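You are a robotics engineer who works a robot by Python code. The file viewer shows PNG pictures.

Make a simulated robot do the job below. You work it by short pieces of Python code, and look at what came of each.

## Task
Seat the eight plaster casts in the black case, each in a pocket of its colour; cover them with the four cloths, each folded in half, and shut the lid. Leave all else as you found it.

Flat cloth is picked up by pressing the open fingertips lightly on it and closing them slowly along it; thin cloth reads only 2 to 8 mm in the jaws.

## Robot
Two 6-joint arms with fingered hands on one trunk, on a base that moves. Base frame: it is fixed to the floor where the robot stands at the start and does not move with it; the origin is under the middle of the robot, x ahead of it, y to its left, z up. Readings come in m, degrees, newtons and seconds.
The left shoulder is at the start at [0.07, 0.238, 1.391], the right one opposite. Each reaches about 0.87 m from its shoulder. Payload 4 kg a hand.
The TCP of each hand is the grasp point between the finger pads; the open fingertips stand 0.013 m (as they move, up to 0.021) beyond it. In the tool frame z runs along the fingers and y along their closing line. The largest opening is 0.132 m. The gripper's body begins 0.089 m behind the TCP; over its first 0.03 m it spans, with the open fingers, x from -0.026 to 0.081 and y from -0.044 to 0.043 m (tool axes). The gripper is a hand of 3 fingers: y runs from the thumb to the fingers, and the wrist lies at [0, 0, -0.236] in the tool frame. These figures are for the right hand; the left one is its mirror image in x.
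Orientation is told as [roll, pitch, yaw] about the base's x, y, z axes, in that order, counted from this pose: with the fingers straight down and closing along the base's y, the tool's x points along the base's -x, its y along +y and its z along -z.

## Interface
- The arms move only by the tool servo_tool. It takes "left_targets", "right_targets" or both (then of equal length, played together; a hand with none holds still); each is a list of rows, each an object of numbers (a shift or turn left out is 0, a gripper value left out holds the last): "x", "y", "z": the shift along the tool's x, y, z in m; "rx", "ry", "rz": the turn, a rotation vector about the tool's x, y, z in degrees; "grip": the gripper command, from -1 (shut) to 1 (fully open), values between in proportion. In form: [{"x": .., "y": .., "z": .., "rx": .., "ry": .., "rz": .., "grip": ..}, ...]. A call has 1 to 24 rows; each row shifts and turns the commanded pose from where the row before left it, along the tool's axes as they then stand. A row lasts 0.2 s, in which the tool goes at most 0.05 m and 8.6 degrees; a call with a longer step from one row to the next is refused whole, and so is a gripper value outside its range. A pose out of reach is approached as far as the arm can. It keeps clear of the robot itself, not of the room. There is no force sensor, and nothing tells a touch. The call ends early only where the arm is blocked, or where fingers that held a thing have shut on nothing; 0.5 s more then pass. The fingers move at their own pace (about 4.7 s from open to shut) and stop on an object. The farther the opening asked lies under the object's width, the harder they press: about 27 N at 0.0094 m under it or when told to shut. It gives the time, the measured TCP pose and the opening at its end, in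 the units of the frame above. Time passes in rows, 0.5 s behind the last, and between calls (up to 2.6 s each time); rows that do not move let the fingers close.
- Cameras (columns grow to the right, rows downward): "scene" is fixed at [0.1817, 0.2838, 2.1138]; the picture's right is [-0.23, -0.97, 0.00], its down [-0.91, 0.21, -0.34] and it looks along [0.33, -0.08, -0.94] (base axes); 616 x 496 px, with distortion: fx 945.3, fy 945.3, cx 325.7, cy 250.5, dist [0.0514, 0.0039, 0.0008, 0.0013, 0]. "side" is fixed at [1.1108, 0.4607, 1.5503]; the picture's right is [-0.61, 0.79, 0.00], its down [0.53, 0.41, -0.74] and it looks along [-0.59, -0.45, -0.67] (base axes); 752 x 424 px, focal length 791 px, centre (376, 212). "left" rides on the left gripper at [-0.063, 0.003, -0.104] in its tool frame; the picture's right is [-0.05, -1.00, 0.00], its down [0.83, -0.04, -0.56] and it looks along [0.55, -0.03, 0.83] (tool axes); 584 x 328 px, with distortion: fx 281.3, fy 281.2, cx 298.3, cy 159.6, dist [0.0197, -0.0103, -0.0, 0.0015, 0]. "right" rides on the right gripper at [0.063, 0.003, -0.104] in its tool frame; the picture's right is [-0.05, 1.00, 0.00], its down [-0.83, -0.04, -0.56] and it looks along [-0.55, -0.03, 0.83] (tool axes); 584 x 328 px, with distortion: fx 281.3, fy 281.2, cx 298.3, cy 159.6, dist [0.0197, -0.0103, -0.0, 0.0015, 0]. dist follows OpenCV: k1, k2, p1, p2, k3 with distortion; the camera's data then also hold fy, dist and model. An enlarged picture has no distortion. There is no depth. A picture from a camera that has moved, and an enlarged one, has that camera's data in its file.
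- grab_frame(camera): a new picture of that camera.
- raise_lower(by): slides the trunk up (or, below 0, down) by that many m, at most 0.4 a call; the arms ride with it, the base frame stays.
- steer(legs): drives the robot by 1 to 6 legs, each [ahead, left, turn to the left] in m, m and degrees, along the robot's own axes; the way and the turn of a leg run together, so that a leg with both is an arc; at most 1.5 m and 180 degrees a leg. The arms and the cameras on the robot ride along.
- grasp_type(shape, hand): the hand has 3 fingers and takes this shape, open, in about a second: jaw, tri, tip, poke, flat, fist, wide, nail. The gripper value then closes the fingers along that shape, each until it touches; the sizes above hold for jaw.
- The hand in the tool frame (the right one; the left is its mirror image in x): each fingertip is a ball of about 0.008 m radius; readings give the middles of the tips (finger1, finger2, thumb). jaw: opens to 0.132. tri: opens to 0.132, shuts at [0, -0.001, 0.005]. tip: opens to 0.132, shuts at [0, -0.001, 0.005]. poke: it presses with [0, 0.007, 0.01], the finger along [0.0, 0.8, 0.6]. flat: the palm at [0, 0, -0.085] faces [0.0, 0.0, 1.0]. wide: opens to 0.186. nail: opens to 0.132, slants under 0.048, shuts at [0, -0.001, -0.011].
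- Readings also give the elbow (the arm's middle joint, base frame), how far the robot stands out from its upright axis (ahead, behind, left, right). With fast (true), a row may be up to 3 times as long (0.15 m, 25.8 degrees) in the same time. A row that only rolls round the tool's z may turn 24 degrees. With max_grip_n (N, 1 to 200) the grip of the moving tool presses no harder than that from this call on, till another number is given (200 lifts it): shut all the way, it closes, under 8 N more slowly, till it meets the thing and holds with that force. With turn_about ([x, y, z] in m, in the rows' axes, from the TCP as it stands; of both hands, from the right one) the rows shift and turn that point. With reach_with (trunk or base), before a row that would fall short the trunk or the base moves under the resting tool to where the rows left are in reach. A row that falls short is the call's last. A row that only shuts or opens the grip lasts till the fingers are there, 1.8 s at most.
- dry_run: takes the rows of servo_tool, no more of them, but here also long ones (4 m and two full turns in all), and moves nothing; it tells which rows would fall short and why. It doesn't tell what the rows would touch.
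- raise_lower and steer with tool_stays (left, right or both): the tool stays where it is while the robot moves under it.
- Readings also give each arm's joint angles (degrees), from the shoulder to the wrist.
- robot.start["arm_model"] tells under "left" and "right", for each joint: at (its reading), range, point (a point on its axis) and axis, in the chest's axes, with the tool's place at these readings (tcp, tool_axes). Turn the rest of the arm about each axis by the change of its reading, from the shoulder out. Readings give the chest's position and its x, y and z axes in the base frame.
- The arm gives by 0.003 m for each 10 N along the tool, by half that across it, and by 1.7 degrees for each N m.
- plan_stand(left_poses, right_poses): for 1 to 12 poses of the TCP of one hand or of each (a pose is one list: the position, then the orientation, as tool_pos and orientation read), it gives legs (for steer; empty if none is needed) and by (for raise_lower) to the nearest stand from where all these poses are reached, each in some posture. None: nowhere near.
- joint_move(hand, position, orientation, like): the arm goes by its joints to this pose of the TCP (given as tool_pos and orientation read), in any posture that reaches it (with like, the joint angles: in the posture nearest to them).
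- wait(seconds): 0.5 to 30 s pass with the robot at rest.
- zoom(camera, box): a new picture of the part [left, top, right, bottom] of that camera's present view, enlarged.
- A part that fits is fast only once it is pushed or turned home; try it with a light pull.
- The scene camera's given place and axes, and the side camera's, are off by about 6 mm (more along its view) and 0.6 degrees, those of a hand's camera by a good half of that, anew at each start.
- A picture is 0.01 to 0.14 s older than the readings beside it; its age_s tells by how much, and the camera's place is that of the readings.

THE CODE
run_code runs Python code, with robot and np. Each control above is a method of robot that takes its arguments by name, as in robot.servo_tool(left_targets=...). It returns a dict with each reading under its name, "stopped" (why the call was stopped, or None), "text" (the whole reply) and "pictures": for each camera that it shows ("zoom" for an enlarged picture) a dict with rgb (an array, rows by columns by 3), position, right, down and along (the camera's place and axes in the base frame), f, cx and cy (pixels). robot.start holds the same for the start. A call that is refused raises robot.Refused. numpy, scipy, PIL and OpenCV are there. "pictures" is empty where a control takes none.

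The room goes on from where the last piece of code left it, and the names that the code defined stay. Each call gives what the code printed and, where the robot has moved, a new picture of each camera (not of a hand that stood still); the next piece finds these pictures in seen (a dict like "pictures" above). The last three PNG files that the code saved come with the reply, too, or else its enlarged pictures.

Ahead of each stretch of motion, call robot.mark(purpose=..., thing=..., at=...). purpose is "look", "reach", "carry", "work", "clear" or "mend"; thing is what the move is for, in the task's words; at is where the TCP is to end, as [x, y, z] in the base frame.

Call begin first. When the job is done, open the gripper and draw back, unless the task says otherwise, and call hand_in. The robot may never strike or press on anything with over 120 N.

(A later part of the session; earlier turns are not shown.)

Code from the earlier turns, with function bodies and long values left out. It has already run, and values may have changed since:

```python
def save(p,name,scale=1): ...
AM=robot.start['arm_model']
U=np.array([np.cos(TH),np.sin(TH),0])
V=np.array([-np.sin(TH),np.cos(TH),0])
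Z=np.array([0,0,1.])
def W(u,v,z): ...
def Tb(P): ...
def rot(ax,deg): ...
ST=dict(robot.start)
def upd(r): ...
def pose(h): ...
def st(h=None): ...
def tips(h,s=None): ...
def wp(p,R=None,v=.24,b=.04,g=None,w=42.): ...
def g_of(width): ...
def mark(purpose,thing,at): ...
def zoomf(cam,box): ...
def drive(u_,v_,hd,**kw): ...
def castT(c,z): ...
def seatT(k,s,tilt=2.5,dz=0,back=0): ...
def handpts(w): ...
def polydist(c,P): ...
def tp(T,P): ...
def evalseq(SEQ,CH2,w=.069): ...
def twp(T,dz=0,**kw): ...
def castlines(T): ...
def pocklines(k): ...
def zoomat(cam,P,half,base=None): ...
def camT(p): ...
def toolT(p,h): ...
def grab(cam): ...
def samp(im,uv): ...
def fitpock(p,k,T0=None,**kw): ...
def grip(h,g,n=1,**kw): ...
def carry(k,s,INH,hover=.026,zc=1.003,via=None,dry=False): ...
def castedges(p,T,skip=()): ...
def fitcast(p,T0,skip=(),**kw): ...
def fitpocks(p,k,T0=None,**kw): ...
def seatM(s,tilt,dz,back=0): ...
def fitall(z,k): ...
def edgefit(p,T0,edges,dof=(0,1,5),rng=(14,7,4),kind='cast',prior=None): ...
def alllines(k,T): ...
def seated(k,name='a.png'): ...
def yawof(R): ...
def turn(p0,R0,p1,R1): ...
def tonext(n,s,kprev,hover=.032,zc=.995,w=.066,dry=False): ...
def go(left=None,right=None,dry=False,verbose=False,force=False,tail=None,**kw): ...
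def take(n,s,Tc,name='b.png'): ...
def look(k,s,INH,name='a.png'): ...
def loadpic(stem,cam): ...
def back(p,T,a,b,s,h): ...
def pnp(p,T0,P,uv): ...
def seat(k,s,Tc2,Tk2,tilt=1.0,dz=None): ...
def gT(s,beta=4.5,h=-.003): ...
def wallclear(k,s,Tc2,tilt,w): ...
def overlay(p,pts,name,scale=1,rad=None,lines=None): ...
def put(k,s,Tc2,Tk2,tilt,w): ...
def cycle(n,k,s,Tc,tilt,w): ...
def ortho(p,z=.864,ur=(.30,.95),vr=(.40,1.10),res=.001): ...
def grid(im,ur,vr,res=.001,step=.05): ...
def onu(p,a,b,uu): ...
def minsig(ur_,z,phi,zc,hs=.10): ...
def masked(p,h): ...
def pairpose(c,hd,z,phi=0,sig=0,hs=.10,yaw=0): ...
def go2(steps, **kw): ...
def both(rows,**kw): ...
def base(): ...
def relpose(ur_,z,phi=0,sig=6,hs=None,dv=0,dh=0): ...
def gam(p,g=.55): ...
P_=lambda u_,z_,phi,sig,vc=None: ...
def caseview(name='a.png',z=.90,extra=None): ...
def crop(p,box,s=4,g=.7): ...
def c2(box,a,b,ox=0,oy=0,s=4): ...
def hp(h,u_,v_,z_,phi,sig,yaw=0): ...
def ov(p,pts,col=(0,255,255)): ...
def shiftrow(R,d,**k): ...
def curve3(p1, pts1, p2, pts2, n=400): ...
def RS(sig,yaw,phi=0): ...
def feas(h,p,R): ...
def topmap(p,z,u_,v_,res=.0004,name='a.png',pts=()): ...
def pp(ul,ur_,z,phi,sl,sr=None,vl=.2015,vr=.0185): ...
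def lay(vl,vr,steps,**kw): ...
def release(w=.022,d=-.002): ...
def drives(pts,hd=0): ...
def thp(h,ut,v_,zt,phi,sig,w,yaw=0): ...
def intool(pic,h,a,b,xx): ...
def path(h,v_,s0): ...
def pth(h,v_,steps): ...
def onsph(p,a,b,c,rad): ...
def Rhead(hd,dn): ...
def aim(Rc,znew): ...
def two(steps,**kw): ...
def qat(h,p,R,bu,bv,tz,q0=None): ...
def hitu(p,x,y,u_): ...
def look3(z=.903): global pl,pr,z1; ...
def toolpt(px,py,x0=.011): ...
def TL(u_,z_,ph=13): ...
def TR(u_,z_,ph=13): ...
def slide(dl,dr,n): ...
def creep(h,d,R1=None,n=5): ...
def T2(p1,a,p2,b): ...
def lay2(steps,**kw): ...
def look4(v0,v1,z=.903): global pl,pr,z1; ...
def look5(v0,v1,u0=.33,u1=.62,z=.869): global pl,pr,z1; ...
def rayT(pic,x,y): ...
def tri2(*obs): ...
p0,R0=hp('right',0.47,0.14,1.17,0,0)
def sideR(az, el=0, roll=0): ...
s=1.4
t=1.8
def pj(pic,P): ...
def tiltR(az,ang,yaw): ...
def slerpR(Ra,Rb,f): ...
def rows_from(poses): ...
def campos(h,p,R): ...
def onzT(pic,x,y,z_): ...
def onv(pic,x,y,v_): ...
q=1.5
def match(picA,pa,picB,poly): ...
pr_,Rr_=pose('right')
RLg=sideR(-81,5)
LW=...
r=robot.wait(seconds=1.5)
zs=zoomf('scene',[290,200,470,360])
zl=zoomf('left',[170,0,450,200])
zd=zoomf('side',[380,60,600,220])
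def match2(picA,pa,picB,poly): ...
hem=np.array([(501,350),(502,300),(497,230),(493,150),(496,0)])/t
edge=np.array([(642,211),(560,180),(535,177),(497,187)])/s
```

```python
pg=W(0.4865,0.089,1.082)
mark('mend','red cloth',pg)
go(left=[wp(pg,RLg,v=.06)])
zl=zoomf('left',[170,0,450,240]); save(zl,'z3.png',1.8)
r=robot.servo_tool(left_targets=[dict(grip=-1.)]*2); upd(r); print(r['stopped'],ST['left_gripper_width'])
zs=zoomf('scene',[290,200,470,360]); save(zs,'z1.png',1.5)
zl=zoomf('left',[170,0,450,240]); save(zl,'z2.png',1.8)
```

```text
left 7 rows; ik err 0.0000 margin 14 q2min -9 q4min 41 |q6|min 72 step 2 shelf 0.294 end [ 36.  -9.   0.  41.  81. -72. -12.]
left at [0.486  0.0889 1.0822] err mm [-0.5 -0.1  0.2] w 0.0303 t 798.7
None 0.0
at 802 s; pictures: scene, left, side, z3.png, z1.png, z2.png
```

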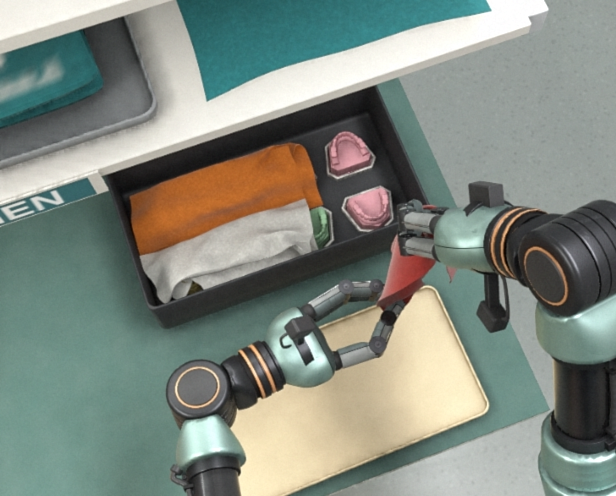

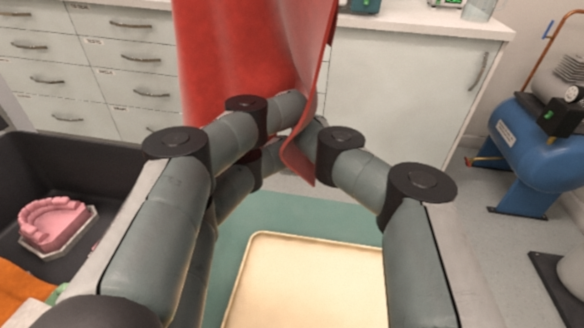

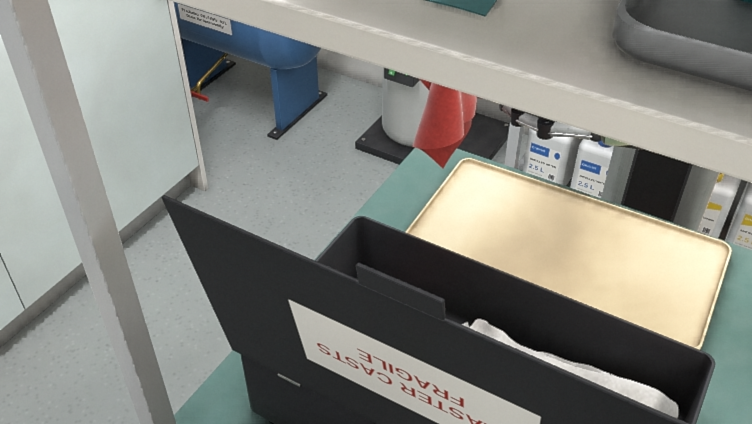

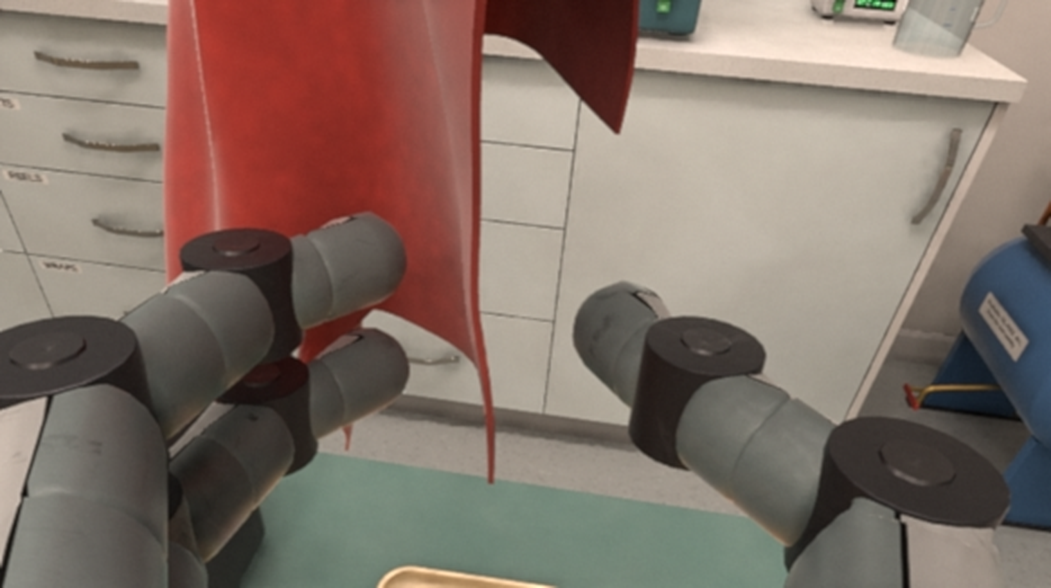

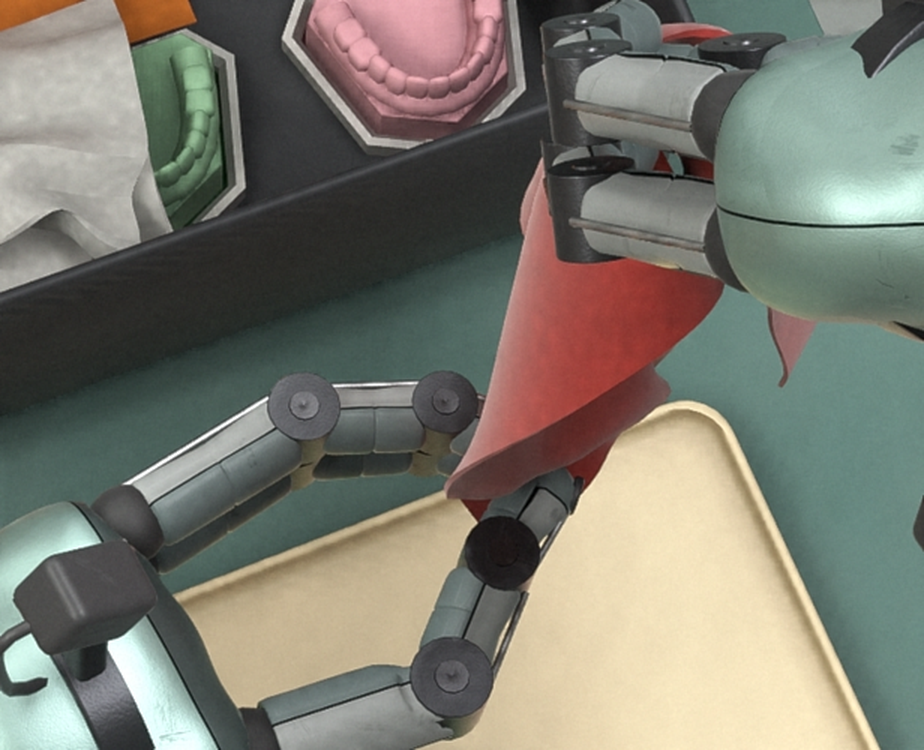

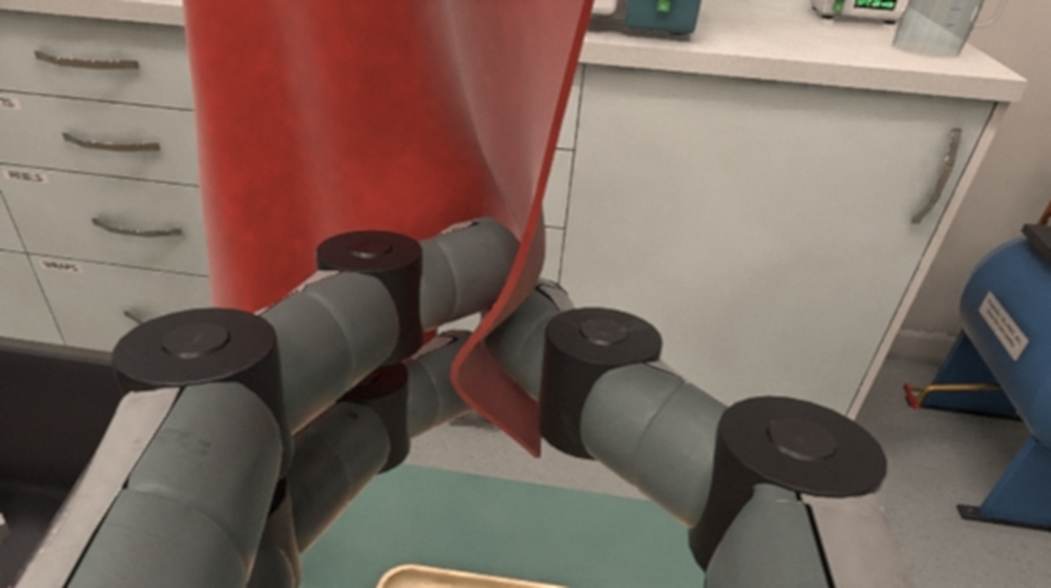

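```python
def pairpath(pl1,Rl1,pr1,Rr1,n=20,dip=0.008):
    pl0,Rl0=pose('left'); pr0,Rr0=pose('right'); PL=[];PR=[]
    for i in range(n+1):
        x=i/n; f=0.35*x+0.65*(3*x*x-2*x**3)
        d0=pl0-pr0; d1=pl1-pr1
        dd=(1-f)*d0+f*d1; L=(1-f)*np.linalg.norm(d0)+f*np.linalg.norm(d1)-dip*np.sin(np.pi*f)
        dd=dd/np.linalg.norm(dd)*L
        pr=(1-f)*pr0+f*pr1; PR.append((pr,slerpR(Rr0,Rr1,f))); PL.append((pr+dd,slerpR(Rl0,Rl1,f)))
    return PL,PR
pl1,Rl1=hp('left',0.535,0.245,1.165,20,6); pr1=W(0.535,0.075,1.14); Rr1=rot(U,10)@rot(V,-15)@rot(Z,75)@R0
PL,PR=pairpath(pl1,Rl1,pr1,Rr1)
rl=rows_from(PL); rr=rows_from(PR)
for i in range(0,21,4):
    print(i,np.round(Tb(PL[i][0]),3),np.round(Tb(PR[i][0]),3),round(np.linalg.norm(campos('left',*PL[i])-PR[i][0]+0.06*PR[i][1][:,2]),3), qat('left',*PL[i],-0.128,0.188,1.44)[0], qat('right',*PR[i],-0.128,0.188,1.44)[0])
print(robot.dry_run(left_targets=rl,right_targets=rr)['text'][:400])
```

```text
0 [0.486 0.09  1.082] [0.505 0.062 1.261] 0.208 [ 36.  -9.   0.  41.  81. -73. -12.] [  38.  -13.    0.  105.    1. -107.  -79.]
4 [0.491 0.116 1.076] [0.509 0.064 1.244] 0.196 [ 32.  -8.   0.  54.  68. -74.  -3.] [  38.  -14.    0.  102.    0. -107.  -78.]
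8 [0.5   0.171 1.081] [0.516 0.067 1.216] 0.184 [ 31.  -7.   0.  69.  49. -81.   8.] [  39.  -14.    0.   95.   -1. -106.  -75.]
12 [0.515 0.225 1.119] [0.524 0.07  1.185] 0.174 [ 36.  -8.   0.  79.  26. -93.  13.] [  41.  -13.    0.   87.   -1. -105.  -72.]
16 [0.528 0.243 1.153] [0.531 0.073 1.157] 0.16 [  41.  -15.    0.   80.    2. -101.    9.] [  43.  -13.    0.   79.   -1. -104.  -69.]
20 [0.535 0.245 1.165] [0.535 0.075 1.14 ] 0.149 [  44.  -20.    0.   77.  -13. -101.    6.] [  45.  -12.    0.   73.   -1. -103.  -67.]
left hand would fall short: row 18 (row 18: the arm would meet the robot's body; short by 0.004 m and 3.0 degrees; the last pose is in reach with the trunk moved by -0.4 m; with reach_with the robot looks for a place from which the rows are in reach)
left fingertips at the last pose, as now bent (base frame): [[0.505, 0.298, 1.161], [0.505, 0.322, 1.16], [0.495, 0.309, 1.158]]
right fingertips at
at 805 s; pictures: scene, side
```

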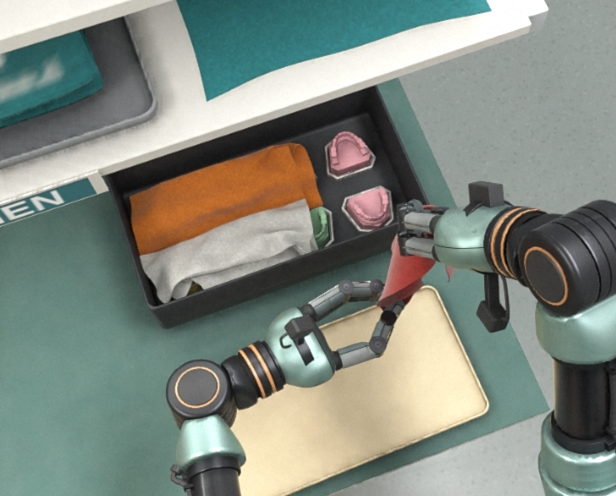

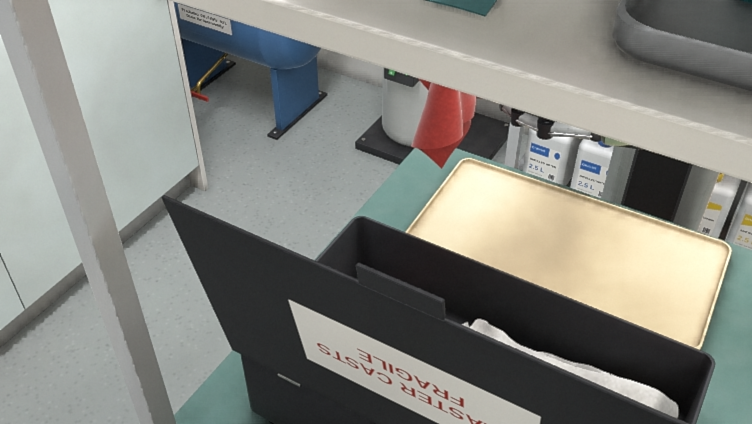

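```python
pl1,Rl1=hp('left',0.555,0.276,1.165,17,7); pr1=W(0.555,0.104,1.14); Rr1=rot(U,12)@rot(V,-14)@rot(Z,80)@R0
PL,PR=pairpath(pl1,Rl1,pr1,Rr1)
rl=rows_from(PL); rr=rows_from(PR)
for i in range(0,21,4):
    print(i,np.round(Tb(PL[i][0]),3),np.round(Tb(PR[i][0]),3), qat('left',*PL[i],-0.128,0.188,1.44)[0], qat('right',*PR[i],-0.128,0.188,1.44)[0])
tx=robot.dry_run(left_targets=rl,right_targets=rr)['text']; print(tx[:300])
if 'fall short' not in tx:
    mark('mend','red cloth',pl1)
    r=robot.servo_tool(left_targets=rl,right_targets=rr); upd(r); print(r['stopped']); st()
    zs=zoomf('scene',[180,190,440,400]); save(zs,'z1.png',1.4)
    zd=zoomf('side',[400,70,750,340]); save(zd,'z3.png',1.4)
```

```text
0 [0.486 0.09  1.082] [0.505 0.062 1.261] [ 36.  -9.   0.  41.  81. -73. -12.] [  38.  -13.    0.  105.    1. -107.  -79.]
4 [0.493 0.121 1.076] [0.512 0.068 1.244] [ 33.  -8.   0.  52.  69. -74.  -3.] [  39.  -14.    0.  101.    0. -107.  -78.]
8 [0.508 0.183 1.081] [0.523 0.078 1.216] [ 34.  -5.   0.  65.  51. -82.   7.] [  41.  -14.    0.   93.   -0. -105.  -76.]
12 [0.527 0.244 1.119] [0.537 0.089 1.185] [ 39.  -5.   0.  73.  31. -94.  12.] [  44.  -14.    0.   82.   -1. -103.  -73.]
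16 [0.545 0.27  1.153] [0.548 0.098 1.157] [  46.  -10.    0.   73.    9. -101.   10.] [  47.  -14.    0.   71.   -0. -100.  -71.]
20 [0.555 0.276 1.165] [0.555 0.104 1.14 ] [  49.  -14.    0.   69.   -5. -102.    7.] [ 50. -14.   0.  63.   1. -98. -70.]
every row is in reach
left fingertips at the last pose, as now bent (base frame): [[0.521, 0.331, 1.162], [0.521, 0.355, 1.16], [0.511, 0.342, 1.158]]
right fingertips at the last pose, as now bent (base frame): [[0.528, 0.178, 1.134], [0.551, 0.173, 1.139], [0.539, 0.169, 1.136]]
None
left T [0.555  0.2758 1.1657] ori [17.1, -6.7, -85.0] w 0.0 q [48.6, -14.5, 0.0, 71.1, -5.7, -102.3, 6.7]
right T [0.5561 0.1047 1.1411] ori [14.5, -11.5, -5.7] w 0.0 q [49.5, -13.8, 0.0, 64.8, 0.3, -98.9, -69.7]
t 812.4 base [-0.1503, 0.1702, 6.6] chest [-0.1449, 0.1687, 1.4416]
at 813 s; pictures: scene, right, left, side, z1.png, z3.png
```

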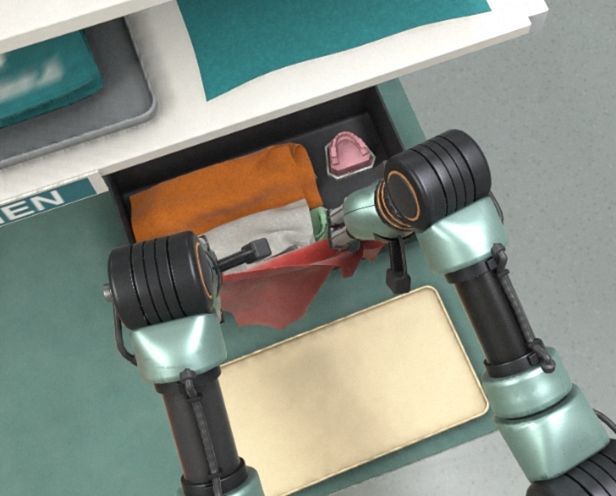

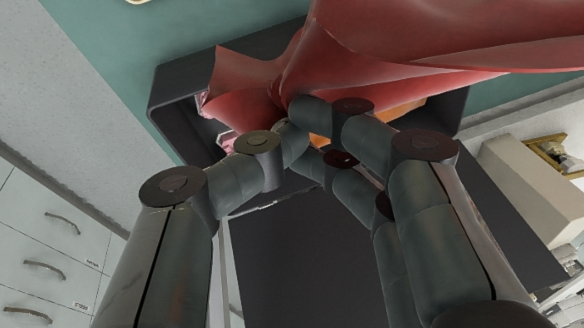

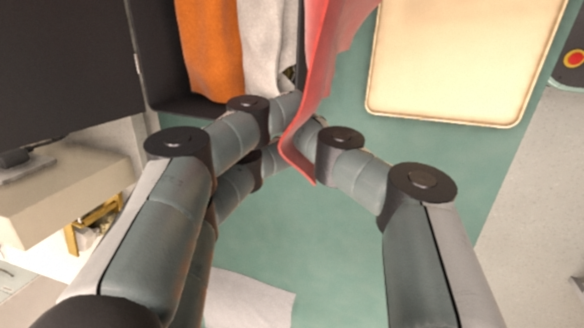

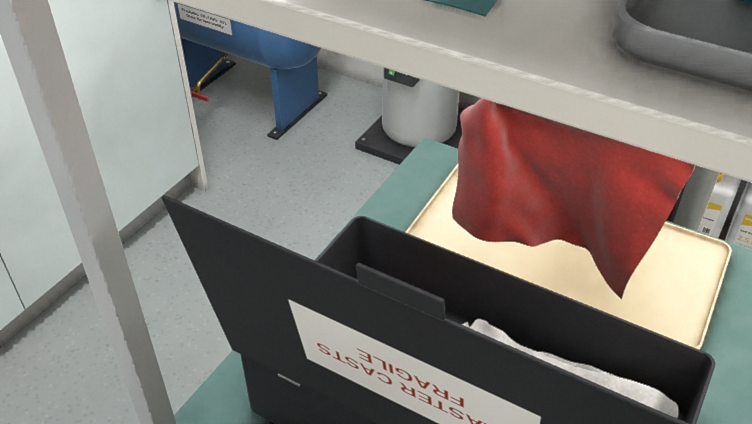

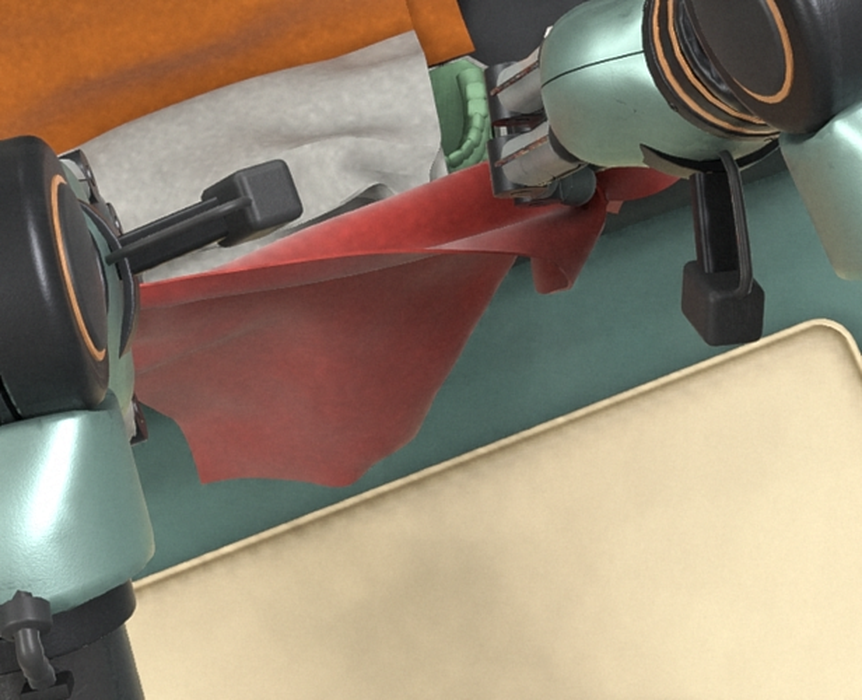

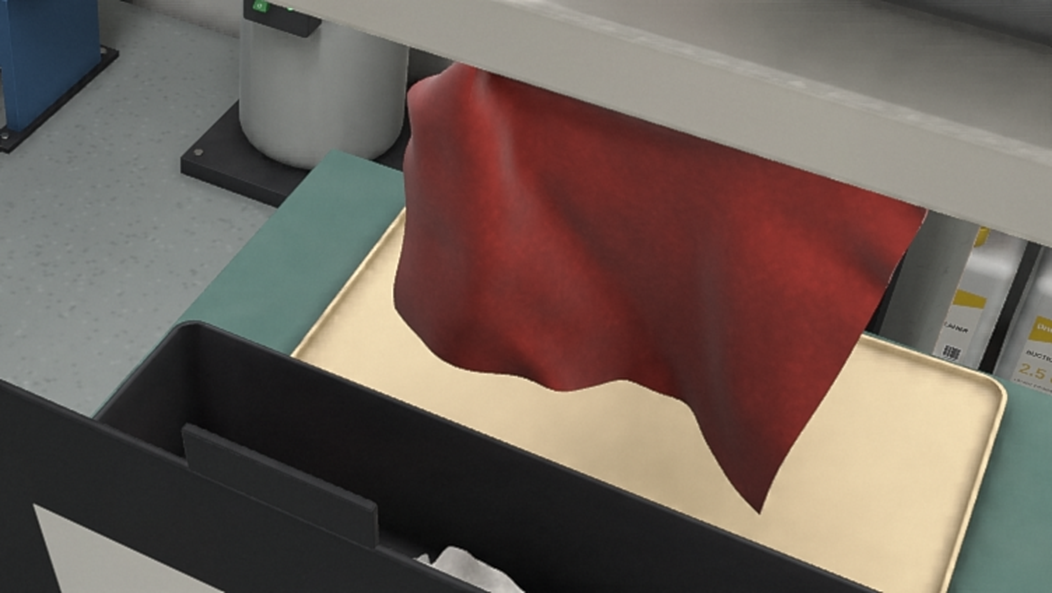

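```python
zs=zoomf('scene',[200,220,420,350]); save(zs,'z1.png',1.6)
zd=zoomf('side',[430,90,720,310]); save(zd,'z3.png',1.4)
zr=zoomf('right',[170,0,500,180]); save(zr,'z2.png',1.8)
```

```text
at 817 s; pictures: z1.png, z3.png, z2.png
```

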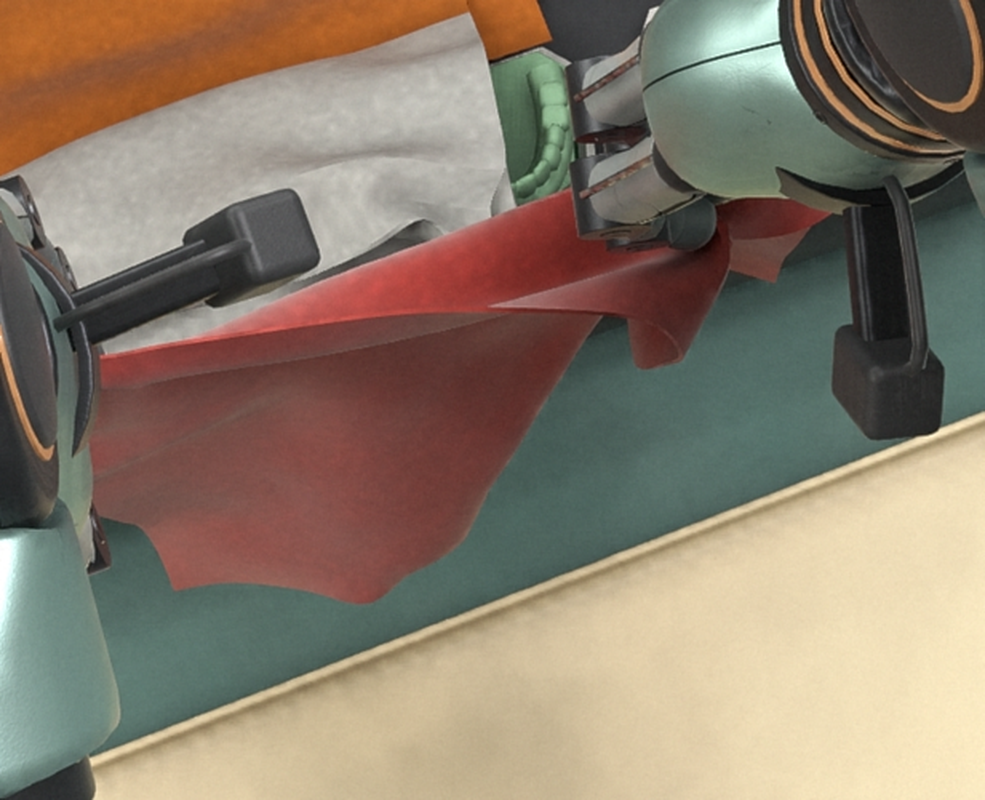

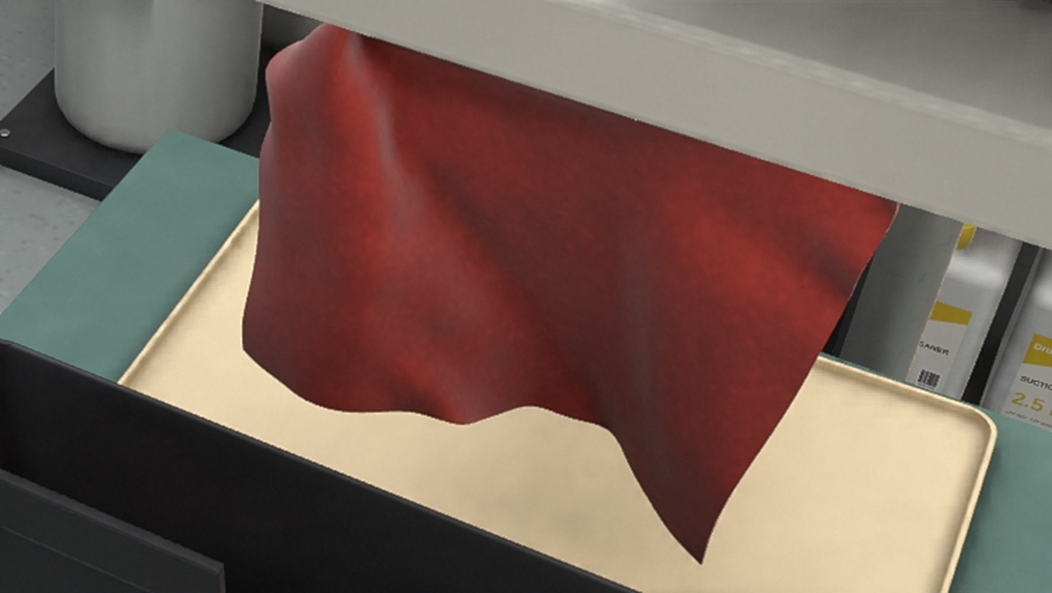

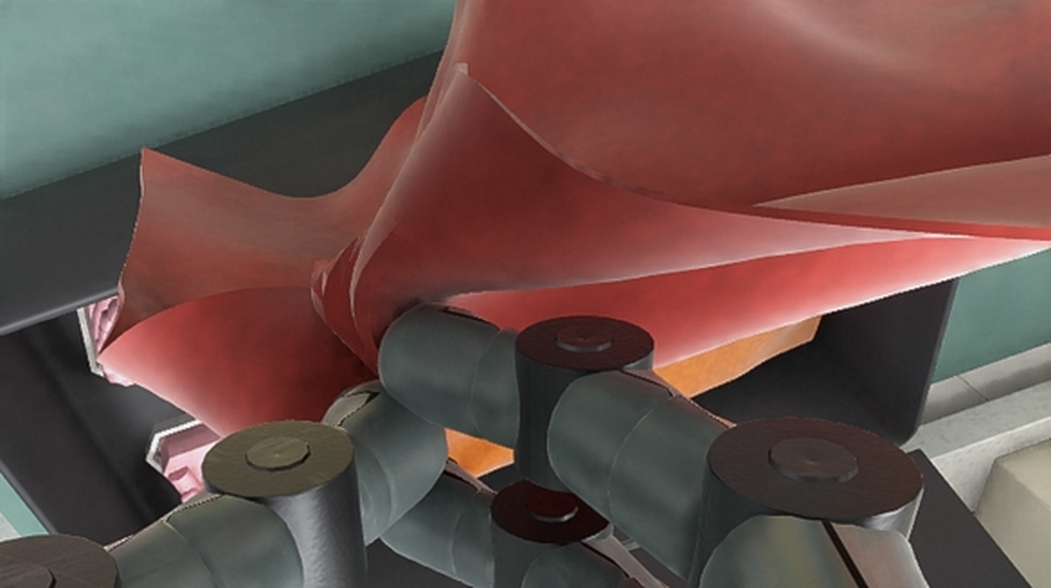

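```python
import inspect, time
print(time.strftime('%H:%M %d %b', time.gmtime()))
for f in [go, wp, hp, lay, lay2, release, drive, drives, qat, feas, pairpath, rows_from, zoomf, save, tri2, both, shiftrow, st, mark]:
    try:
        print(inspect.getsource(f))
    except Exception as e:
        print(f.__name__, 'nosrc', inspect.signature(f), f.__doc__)
st()
a=grab('scene'); b=grab('side')
save(a,'a',1.4); save(b,'b',1.4)
```

```text
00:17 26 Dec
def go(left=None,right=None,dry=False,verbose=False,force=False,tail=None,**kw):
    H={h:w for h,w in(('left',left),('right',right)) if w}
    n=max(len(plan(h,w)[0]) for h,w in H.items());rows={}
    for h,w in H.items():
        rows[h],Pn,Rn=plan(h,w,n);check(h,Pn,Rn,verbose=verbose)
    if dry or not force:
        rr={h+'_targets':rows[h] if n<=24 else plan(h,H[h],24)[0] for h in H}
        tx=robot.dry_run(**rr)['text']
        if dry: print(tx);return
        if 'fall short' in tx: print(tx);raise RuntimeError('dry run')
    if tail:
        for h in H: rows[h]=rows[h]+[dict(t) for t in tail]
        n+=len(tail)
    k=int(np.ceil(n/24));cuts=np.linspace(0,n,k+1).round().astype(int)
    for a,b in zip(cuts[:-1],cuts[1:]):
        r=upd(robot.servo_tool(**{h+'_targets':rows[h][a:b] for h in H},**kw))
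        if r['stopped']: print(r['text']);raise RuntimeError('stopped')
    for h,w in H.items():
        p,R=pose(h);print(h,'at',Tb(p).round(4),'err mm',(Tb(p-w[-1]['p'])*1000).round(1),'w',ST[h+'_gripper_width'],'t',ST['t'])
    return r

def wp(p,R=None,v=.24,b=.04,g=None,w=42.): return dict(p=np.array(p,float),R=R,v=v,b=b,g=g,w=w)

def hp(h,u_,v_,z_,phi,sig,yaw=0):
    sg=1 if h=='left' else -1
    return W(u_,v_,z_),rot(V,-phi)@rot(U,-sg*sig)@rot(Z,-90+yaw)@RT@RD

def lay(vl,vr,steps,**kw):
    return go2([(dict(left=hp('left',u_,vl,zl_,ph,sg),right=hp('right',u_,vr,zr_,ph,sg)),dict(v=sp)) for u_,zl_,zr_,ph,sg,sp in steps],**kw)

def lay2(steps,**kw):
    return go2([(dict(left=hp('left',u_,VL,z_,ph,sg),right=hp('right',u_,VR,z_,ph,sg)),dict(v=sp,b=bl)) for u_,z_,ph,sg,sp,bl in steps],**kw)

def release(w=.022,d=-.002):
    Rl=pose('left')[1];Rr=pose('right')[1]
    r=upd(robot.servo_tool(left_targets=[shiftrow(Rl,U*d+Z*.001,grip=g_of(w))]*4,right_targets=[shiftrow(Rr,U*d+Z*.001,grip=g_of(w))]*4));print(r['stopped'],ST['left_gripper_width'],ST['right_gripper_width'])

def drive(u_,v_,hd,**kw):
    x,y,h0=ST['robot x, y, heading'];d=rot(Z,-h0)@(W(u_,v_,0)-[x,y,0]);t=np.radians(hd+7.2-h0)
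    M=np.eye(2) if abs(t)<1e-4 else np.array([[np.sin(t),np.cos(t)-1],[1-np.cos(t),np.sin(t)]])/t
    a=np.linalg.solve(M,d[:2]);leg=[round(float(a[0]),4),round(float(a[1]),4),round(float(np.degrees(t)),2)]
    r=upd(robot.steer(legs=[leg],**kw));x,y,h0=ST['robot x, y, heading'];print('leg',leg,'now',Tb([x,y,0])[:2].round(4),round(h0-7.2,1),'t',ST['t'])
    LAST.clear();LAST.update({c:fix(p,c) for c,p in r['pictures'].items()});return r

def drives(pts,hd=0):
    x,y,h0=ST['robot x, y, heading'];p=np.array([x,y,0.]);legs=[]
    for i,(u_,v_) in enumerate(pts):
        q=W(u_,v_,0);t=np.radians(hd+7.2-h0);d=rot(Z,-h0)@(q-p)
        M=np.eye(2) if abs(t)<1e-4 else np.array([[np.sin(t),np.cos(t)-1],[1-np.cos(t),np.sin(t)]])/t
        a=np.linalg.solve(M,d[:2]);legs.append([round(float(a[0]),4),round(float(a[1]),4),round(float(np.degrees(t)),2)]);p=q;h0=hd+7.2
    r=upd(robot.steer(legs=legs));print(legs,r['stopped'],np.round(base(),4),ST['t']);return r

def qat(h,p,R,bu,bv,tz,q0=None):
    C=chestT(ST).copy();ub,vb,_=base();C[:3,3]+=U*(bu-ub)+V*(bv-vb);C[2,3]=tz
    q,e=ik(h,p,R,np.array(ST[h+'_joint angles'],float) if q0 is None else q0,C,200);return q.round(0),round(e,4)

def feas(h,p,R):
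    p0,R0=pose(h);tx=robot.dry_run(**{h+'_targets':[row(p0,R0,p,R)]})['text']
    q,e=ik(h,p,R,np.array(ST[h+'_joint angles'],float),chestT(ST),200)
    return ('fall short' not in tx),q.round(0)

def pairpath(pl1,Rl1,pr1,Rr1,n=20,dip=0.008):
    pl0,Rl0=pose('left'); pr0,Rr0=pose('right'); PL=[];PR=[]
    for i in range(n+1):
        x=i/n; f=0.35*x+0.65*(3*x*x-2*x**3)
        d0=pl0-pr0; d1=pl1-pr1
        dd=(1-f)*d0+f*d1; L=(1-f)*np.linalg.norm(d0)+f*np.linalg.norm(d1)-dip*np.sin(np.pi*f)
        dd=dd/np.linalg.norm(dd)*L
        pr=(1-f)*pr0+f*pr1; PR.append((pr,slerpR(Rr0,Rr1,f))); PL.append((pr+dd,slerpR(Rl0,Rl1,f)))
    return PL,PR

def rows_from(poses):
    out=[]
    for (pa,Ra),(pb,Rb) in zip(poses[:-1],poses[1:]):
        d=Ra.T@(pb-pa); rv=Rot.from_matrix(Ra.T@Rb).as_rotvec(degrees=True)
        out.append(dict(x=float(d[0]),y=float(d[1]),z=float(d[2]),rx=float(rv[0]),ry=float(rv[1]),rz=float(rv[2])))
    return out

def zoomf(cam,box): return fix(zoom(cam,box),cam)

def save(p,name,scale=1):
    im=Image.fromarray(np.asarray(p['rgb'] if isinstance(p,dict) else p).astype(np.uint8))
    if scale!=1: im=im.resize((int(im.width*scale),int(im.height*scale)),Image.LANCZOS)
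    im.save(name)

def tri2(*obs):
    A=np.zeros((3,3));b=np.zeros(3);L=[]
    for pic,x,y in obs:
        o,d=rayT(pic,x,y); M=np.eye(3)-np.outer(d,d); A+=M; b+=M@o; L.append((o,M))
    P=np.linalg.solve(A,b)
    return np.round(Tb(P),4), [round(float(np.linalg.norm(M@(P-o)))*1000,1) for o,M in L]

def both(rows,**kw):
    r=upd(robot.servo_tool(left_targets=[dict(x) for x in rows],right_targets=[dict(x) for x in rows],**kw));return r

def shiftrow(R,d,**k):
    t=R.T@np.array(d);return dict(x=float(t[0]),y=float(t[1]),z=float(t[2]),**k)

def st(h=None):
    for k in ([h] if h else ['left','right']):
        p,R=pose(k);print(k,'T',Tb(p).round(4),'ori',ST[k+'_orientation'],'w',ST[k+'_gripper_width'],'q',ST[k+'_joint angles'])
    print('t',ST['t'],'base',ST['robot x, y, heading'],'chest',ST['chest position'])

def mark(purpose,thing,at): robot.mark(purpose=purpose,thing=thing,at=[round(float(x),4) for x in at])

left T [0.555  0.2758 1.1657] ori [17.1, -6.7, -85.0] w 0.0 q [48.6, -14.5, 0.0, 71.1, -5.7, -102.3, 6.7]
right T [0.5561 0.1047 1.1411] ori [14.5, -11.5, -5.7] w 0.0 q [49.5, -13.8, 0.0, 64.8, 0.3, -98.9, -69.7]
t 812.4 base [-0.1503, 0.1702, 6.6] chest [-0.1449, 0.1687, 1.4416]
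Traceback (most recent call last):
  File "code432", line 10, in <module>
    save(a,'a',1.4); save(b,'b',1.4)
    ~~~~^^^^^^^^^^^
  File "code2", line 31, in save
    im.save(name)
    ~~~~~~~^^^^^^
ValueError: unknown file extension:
at 820 s; pictures: none, as the robot has not moved
```

```python
save(a,'a.png',1.4); save(b,'b.png',1.4)
c=grab('left'); d=grab('right')
save(np.vstack([c['rgb'],d['rgb']]),'c.png',1.4)
```

```text
at 823 s; pictures: a.png, b.png, c.png
```

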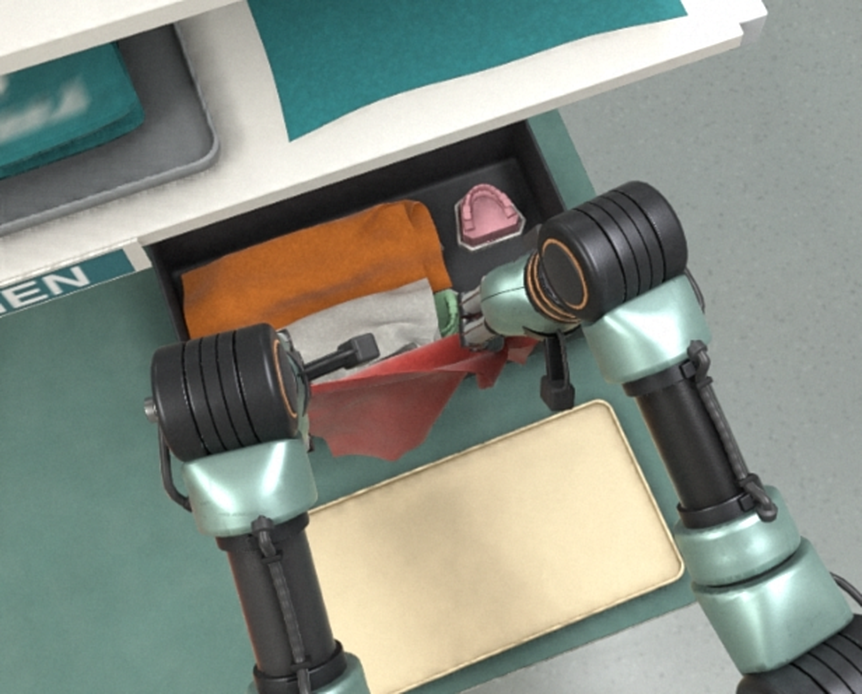

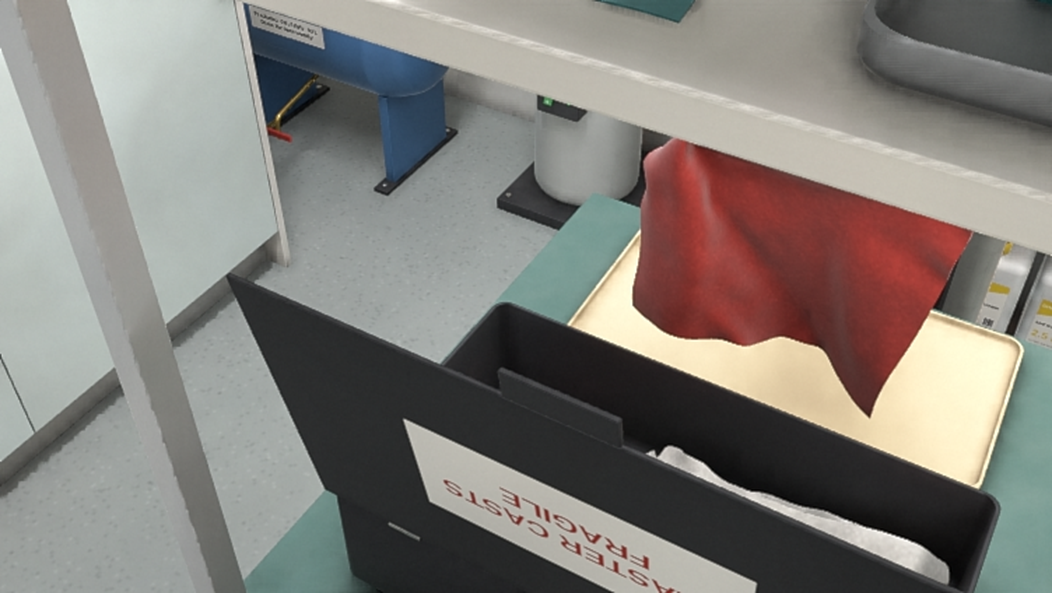

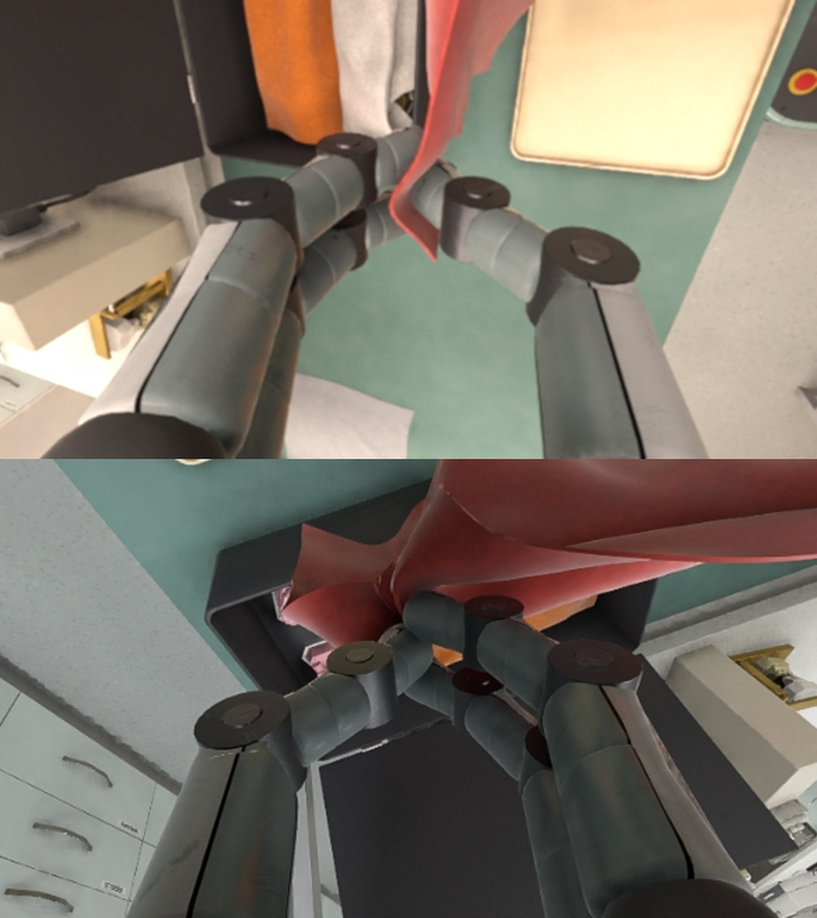

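```python
zs=zoomf('scene',[200,200,420,370]); zd=zoomf('side',[430,70,730,320]); 
save(gam(zs,.8),'a.png',1.6); save(gam(zd,.8),'b.png',1.6)
print(zs['rgb'].shape, zd['rgb'].shape)
zr=zoomf('right',[150,0,584,200]); save(gam(zr,.8),'c.png',1.6); print(zr['rgb'].shape)
```

```text
(500, 616, 3) (424, 752, 3)
(327, 584, 3)
at 827 s; pictures: a.png, b.png, c.png
```

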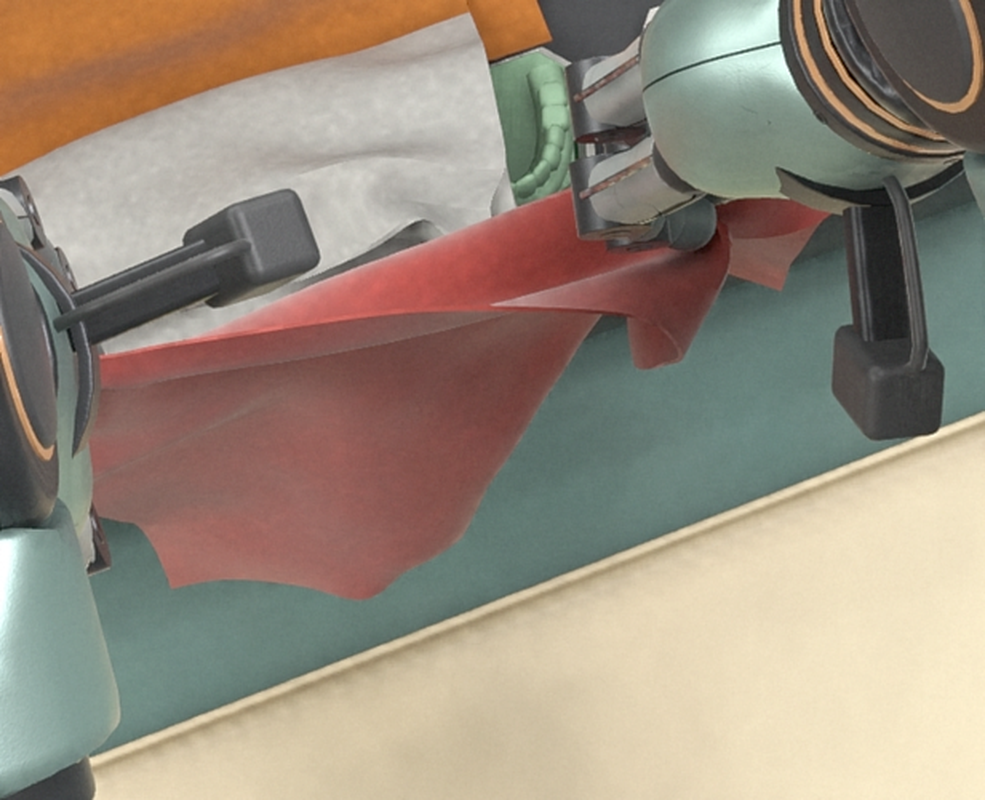

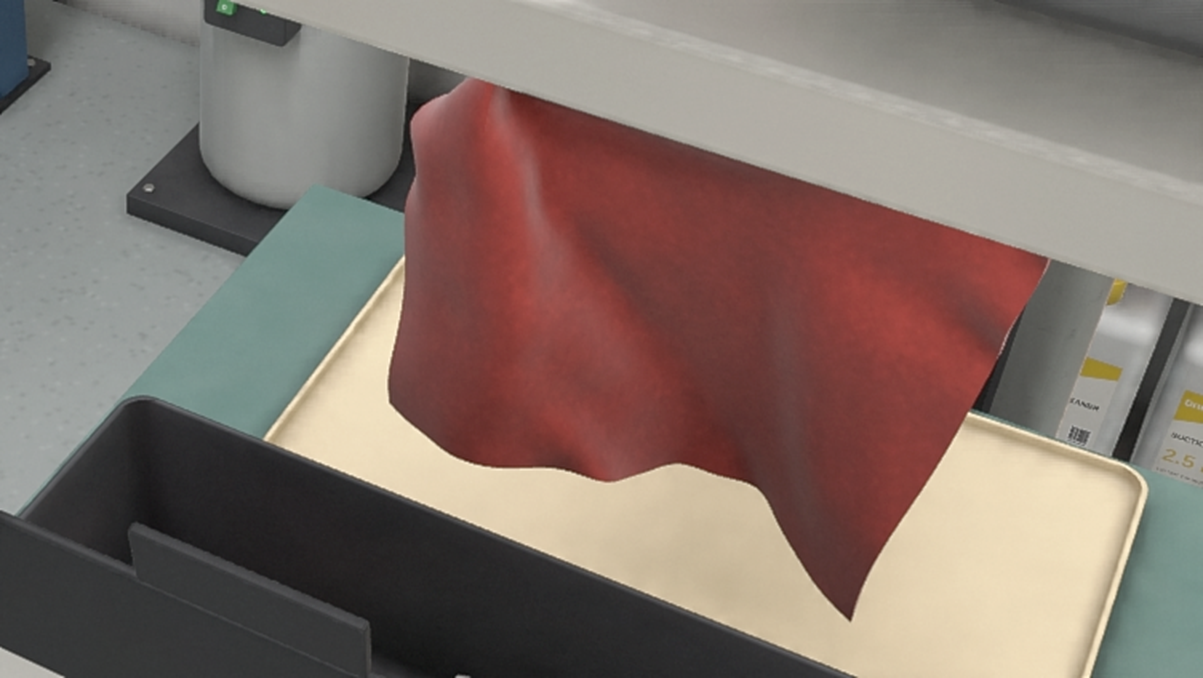

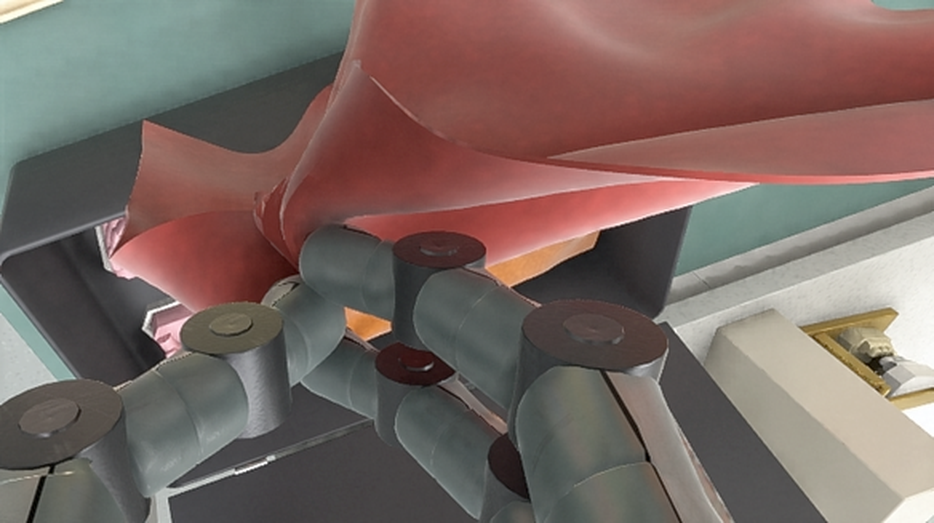

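```python
k=1.6
print('LB',tri2((zs,173/k,587/k),(zd,850/k,620/k)))
print('RB',tri2((zs,782/k,289/k),(zr,145/k,122/k)), tri2((zs,782/k,289/k),(zd,390/k,402/k)))
print('mid',match2(zs,(370/k,597/k),zd,[(x/k,y/k) for x,y in [(600,482),(680,464),(760,487),(790,540)]]))
print('flap tip',match2(zr,(357/k,62/k),zs,[(x/k,y/k) for x,y in [(628,317),(634,365),(680,362),(725,270)]]))
print('flap',match2(zr,(280/k,185/k),zs,[(x/k,y/k) for x,y in [(680,362),(725,270),(730,235)]]))
print('edge',match2(zr,(112/k,255/k),zs,[(x/k,y/k) for x,y in [(790,260),(830,212)]]))
print(Tb(np.array(tips('right'))) if not isinstance(tips('right'),dict) else tips('right'))
```

```text
LB (array([0.5642, 0.2598, 0.935 ]), [0.1, 0.1])
RB (array([0.5819, 0.0642, 0.9505]), [1.5, 1.5]) (array([0.5754, 0.0687, 0.9684]), [0.2, 0.2])
mid (array([0.5353, 0.2089, 0.9564]), [0.2, 0.2], array([472., 304.]))
flap tip (array([0.5318, 0.1314, 1.0874]), [0.4, 0.4], array([396., 228.]))
flap (array([0.5396, 0.1042, 1.1142]), [0.0, 0.0], array([453., 168.]))
edge (array([0.5416, 0.0703, 1.1176]), [4.7, 4.7], array([519., 132.]))
[[0.547  0.1112 1.1354]
 [0.5687 0.1022 1.1385]
 [0.5565 0.1004 1.1372]]
at 827 s; pictures: none, as the robot has not moved
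```

```python
print(Tb(R0.T).round(2), Tb(hp('right',0,0,0,0,0)[1].T).round(2), Tb(hp('left',0,0,0,0,0)[1].T).round(2), Tb(sideR(-70,10).T).round(2))
for j in robot.start['arm_model']['right']['joints'] if 'joints' in robot.start['arm_model']['right'] else []: print(j['range'])
```

```text
[[-0.  1.  0.]
 [ 1.  0.  0.]
 [ 0.  0. -1.]] [[-0.  1.  0.]
 [ 1.  0.  0.]
 [ 0.  0. -1.]] [[-0.  1.  0.]
 [ 1.  0.  0.]
 [ 0.  0. -1.]] [[-0.06  0.16 -0.98]
 [ 0.94  0.34  0.  ]
 [ 0.34 -0.93 -0.17]]
at 827 s; pictures: none, as the robot has not moved
```

```python
def sideRr(az,el=0,roll=0):
    z=np.cos(np.radians(az))*U+np.sin(np.radians(az))*V
    x=Z.astype(float); y=np.cross(z,x)
    R=np.stack([x,y,z],1)
    R=rot(y,-el)@R
    if R[2,2]*np.sign(el or 1)>0: R=rot(y,2*el)@R
    return rot(R[:,2],roll)@R
print(Tb(sideRr(60,15).T).round(2))
bu,bv,_=base()
for az in (40,60,80,95):
    for P in [(.44,.10,1.02),(.50,.22,.985),(.54,.25,.985)]:
        print(az,P,qat('right',W(*P),sideRr(az,10),bu,bv,1.44,q0=np.array([20,0,0,80,60,-60,0.])))
for ph,sg,v_ in [(17,7,.276),(17,7,.26),(17,10,.25),(17,0,.28)]:
    print(qat('left',*hp('left',.53,v_,1.2,ph,sg),bu,bv,1.44))
print(np.array(AM['right']['range']))
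```

```text
[[ 0.13  0.22  0.97]
 [ 0.87 -0.5   0.  ]
 [ 0.48  0.84 -0.26]]
40 (0.44, 0.1, 1.02) (array([ -4.,  -1.,   0.,  89.,  79., -40.,   4.]), np.float64(0.0))
40 (0.5, 0.22, 0.985) (array([ 11., -15.,   0.,  62.,  81., -33., -14.]), np.float64(0.0))
40 (0.54, 0.25, 0.985) (array([ 22., -16.,   0.,  45.,  91., -29., -25.]), np.float64(0.0))
60 (0.44, 0.1, 1.02) (array([  8.,   6.,   0.,  75.,  88., -61.,  -2.]), np.float64(0.0))
60 (0.5, 0.22, 0.985) (array([ 24.,  -8.,   0.,  45.,  85., -53., -18.]), np.float64(0.0))
60 (0.54, 0.25, 0.985) (array([ 52.,  -9.,   0.,  -5., 106., -51., -47.]), np.float64(0.0054))
80 (0.44, 0.1, 1.02) (array([ 25.,   8.,   0.,  51.,  88., -83., -13.]), np.float64(0.0))
80 (0.5, 0.22, 0.985) (array([ 46.,  -4.,   0.,  11.,  85., -71., -31.]), np.float64(0.0273))
80 (0.54, 0.25, 0.985) (array([ 48.,  -6.,   0.,  11.,  83., -66., -28.]), np.float64(0.0562))
95 (0.44, 0.1, 1.02) (array([ 44.,   6.,   0.,  19.,  81., -97., -28.]), np.float64(0.0118))
95 (0.5, 0.22, 0.985) (array([ 49.,  -4.,   0.,  11.,  76., -83., -29.]), np.float64(0.0698))
95 (0.54, 0.25, 0.985) (array([ 51.,  -5.,   0.,  11.,  74., -79., -26.]), np.float64(0.0986))
(array([  48.,  -16.,    0.,   79.,   -7., -110.,    6.]), np.float64(0.0))
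(array([  48.,  -18.,    0.,   78.,   -9., -109.,    7.]), np.float64(0.0))
(array([  48.,  -17.,    0.,   78.,   -5., -108.,    8.]), np.float64(0.0))
(array([  49.,  -19.,    0.,   77.,  -17., -109.,    5.]), np.float64(0.0))
[[ -66.  170.]
 [ -23.  147.]
 [   0.    0.]
 [   2.  144.]
 [-164.  164.]
 [-115.  115.]
 [-172.  172.]]
at 827 s; pictures: none, as the robot has not moved
```

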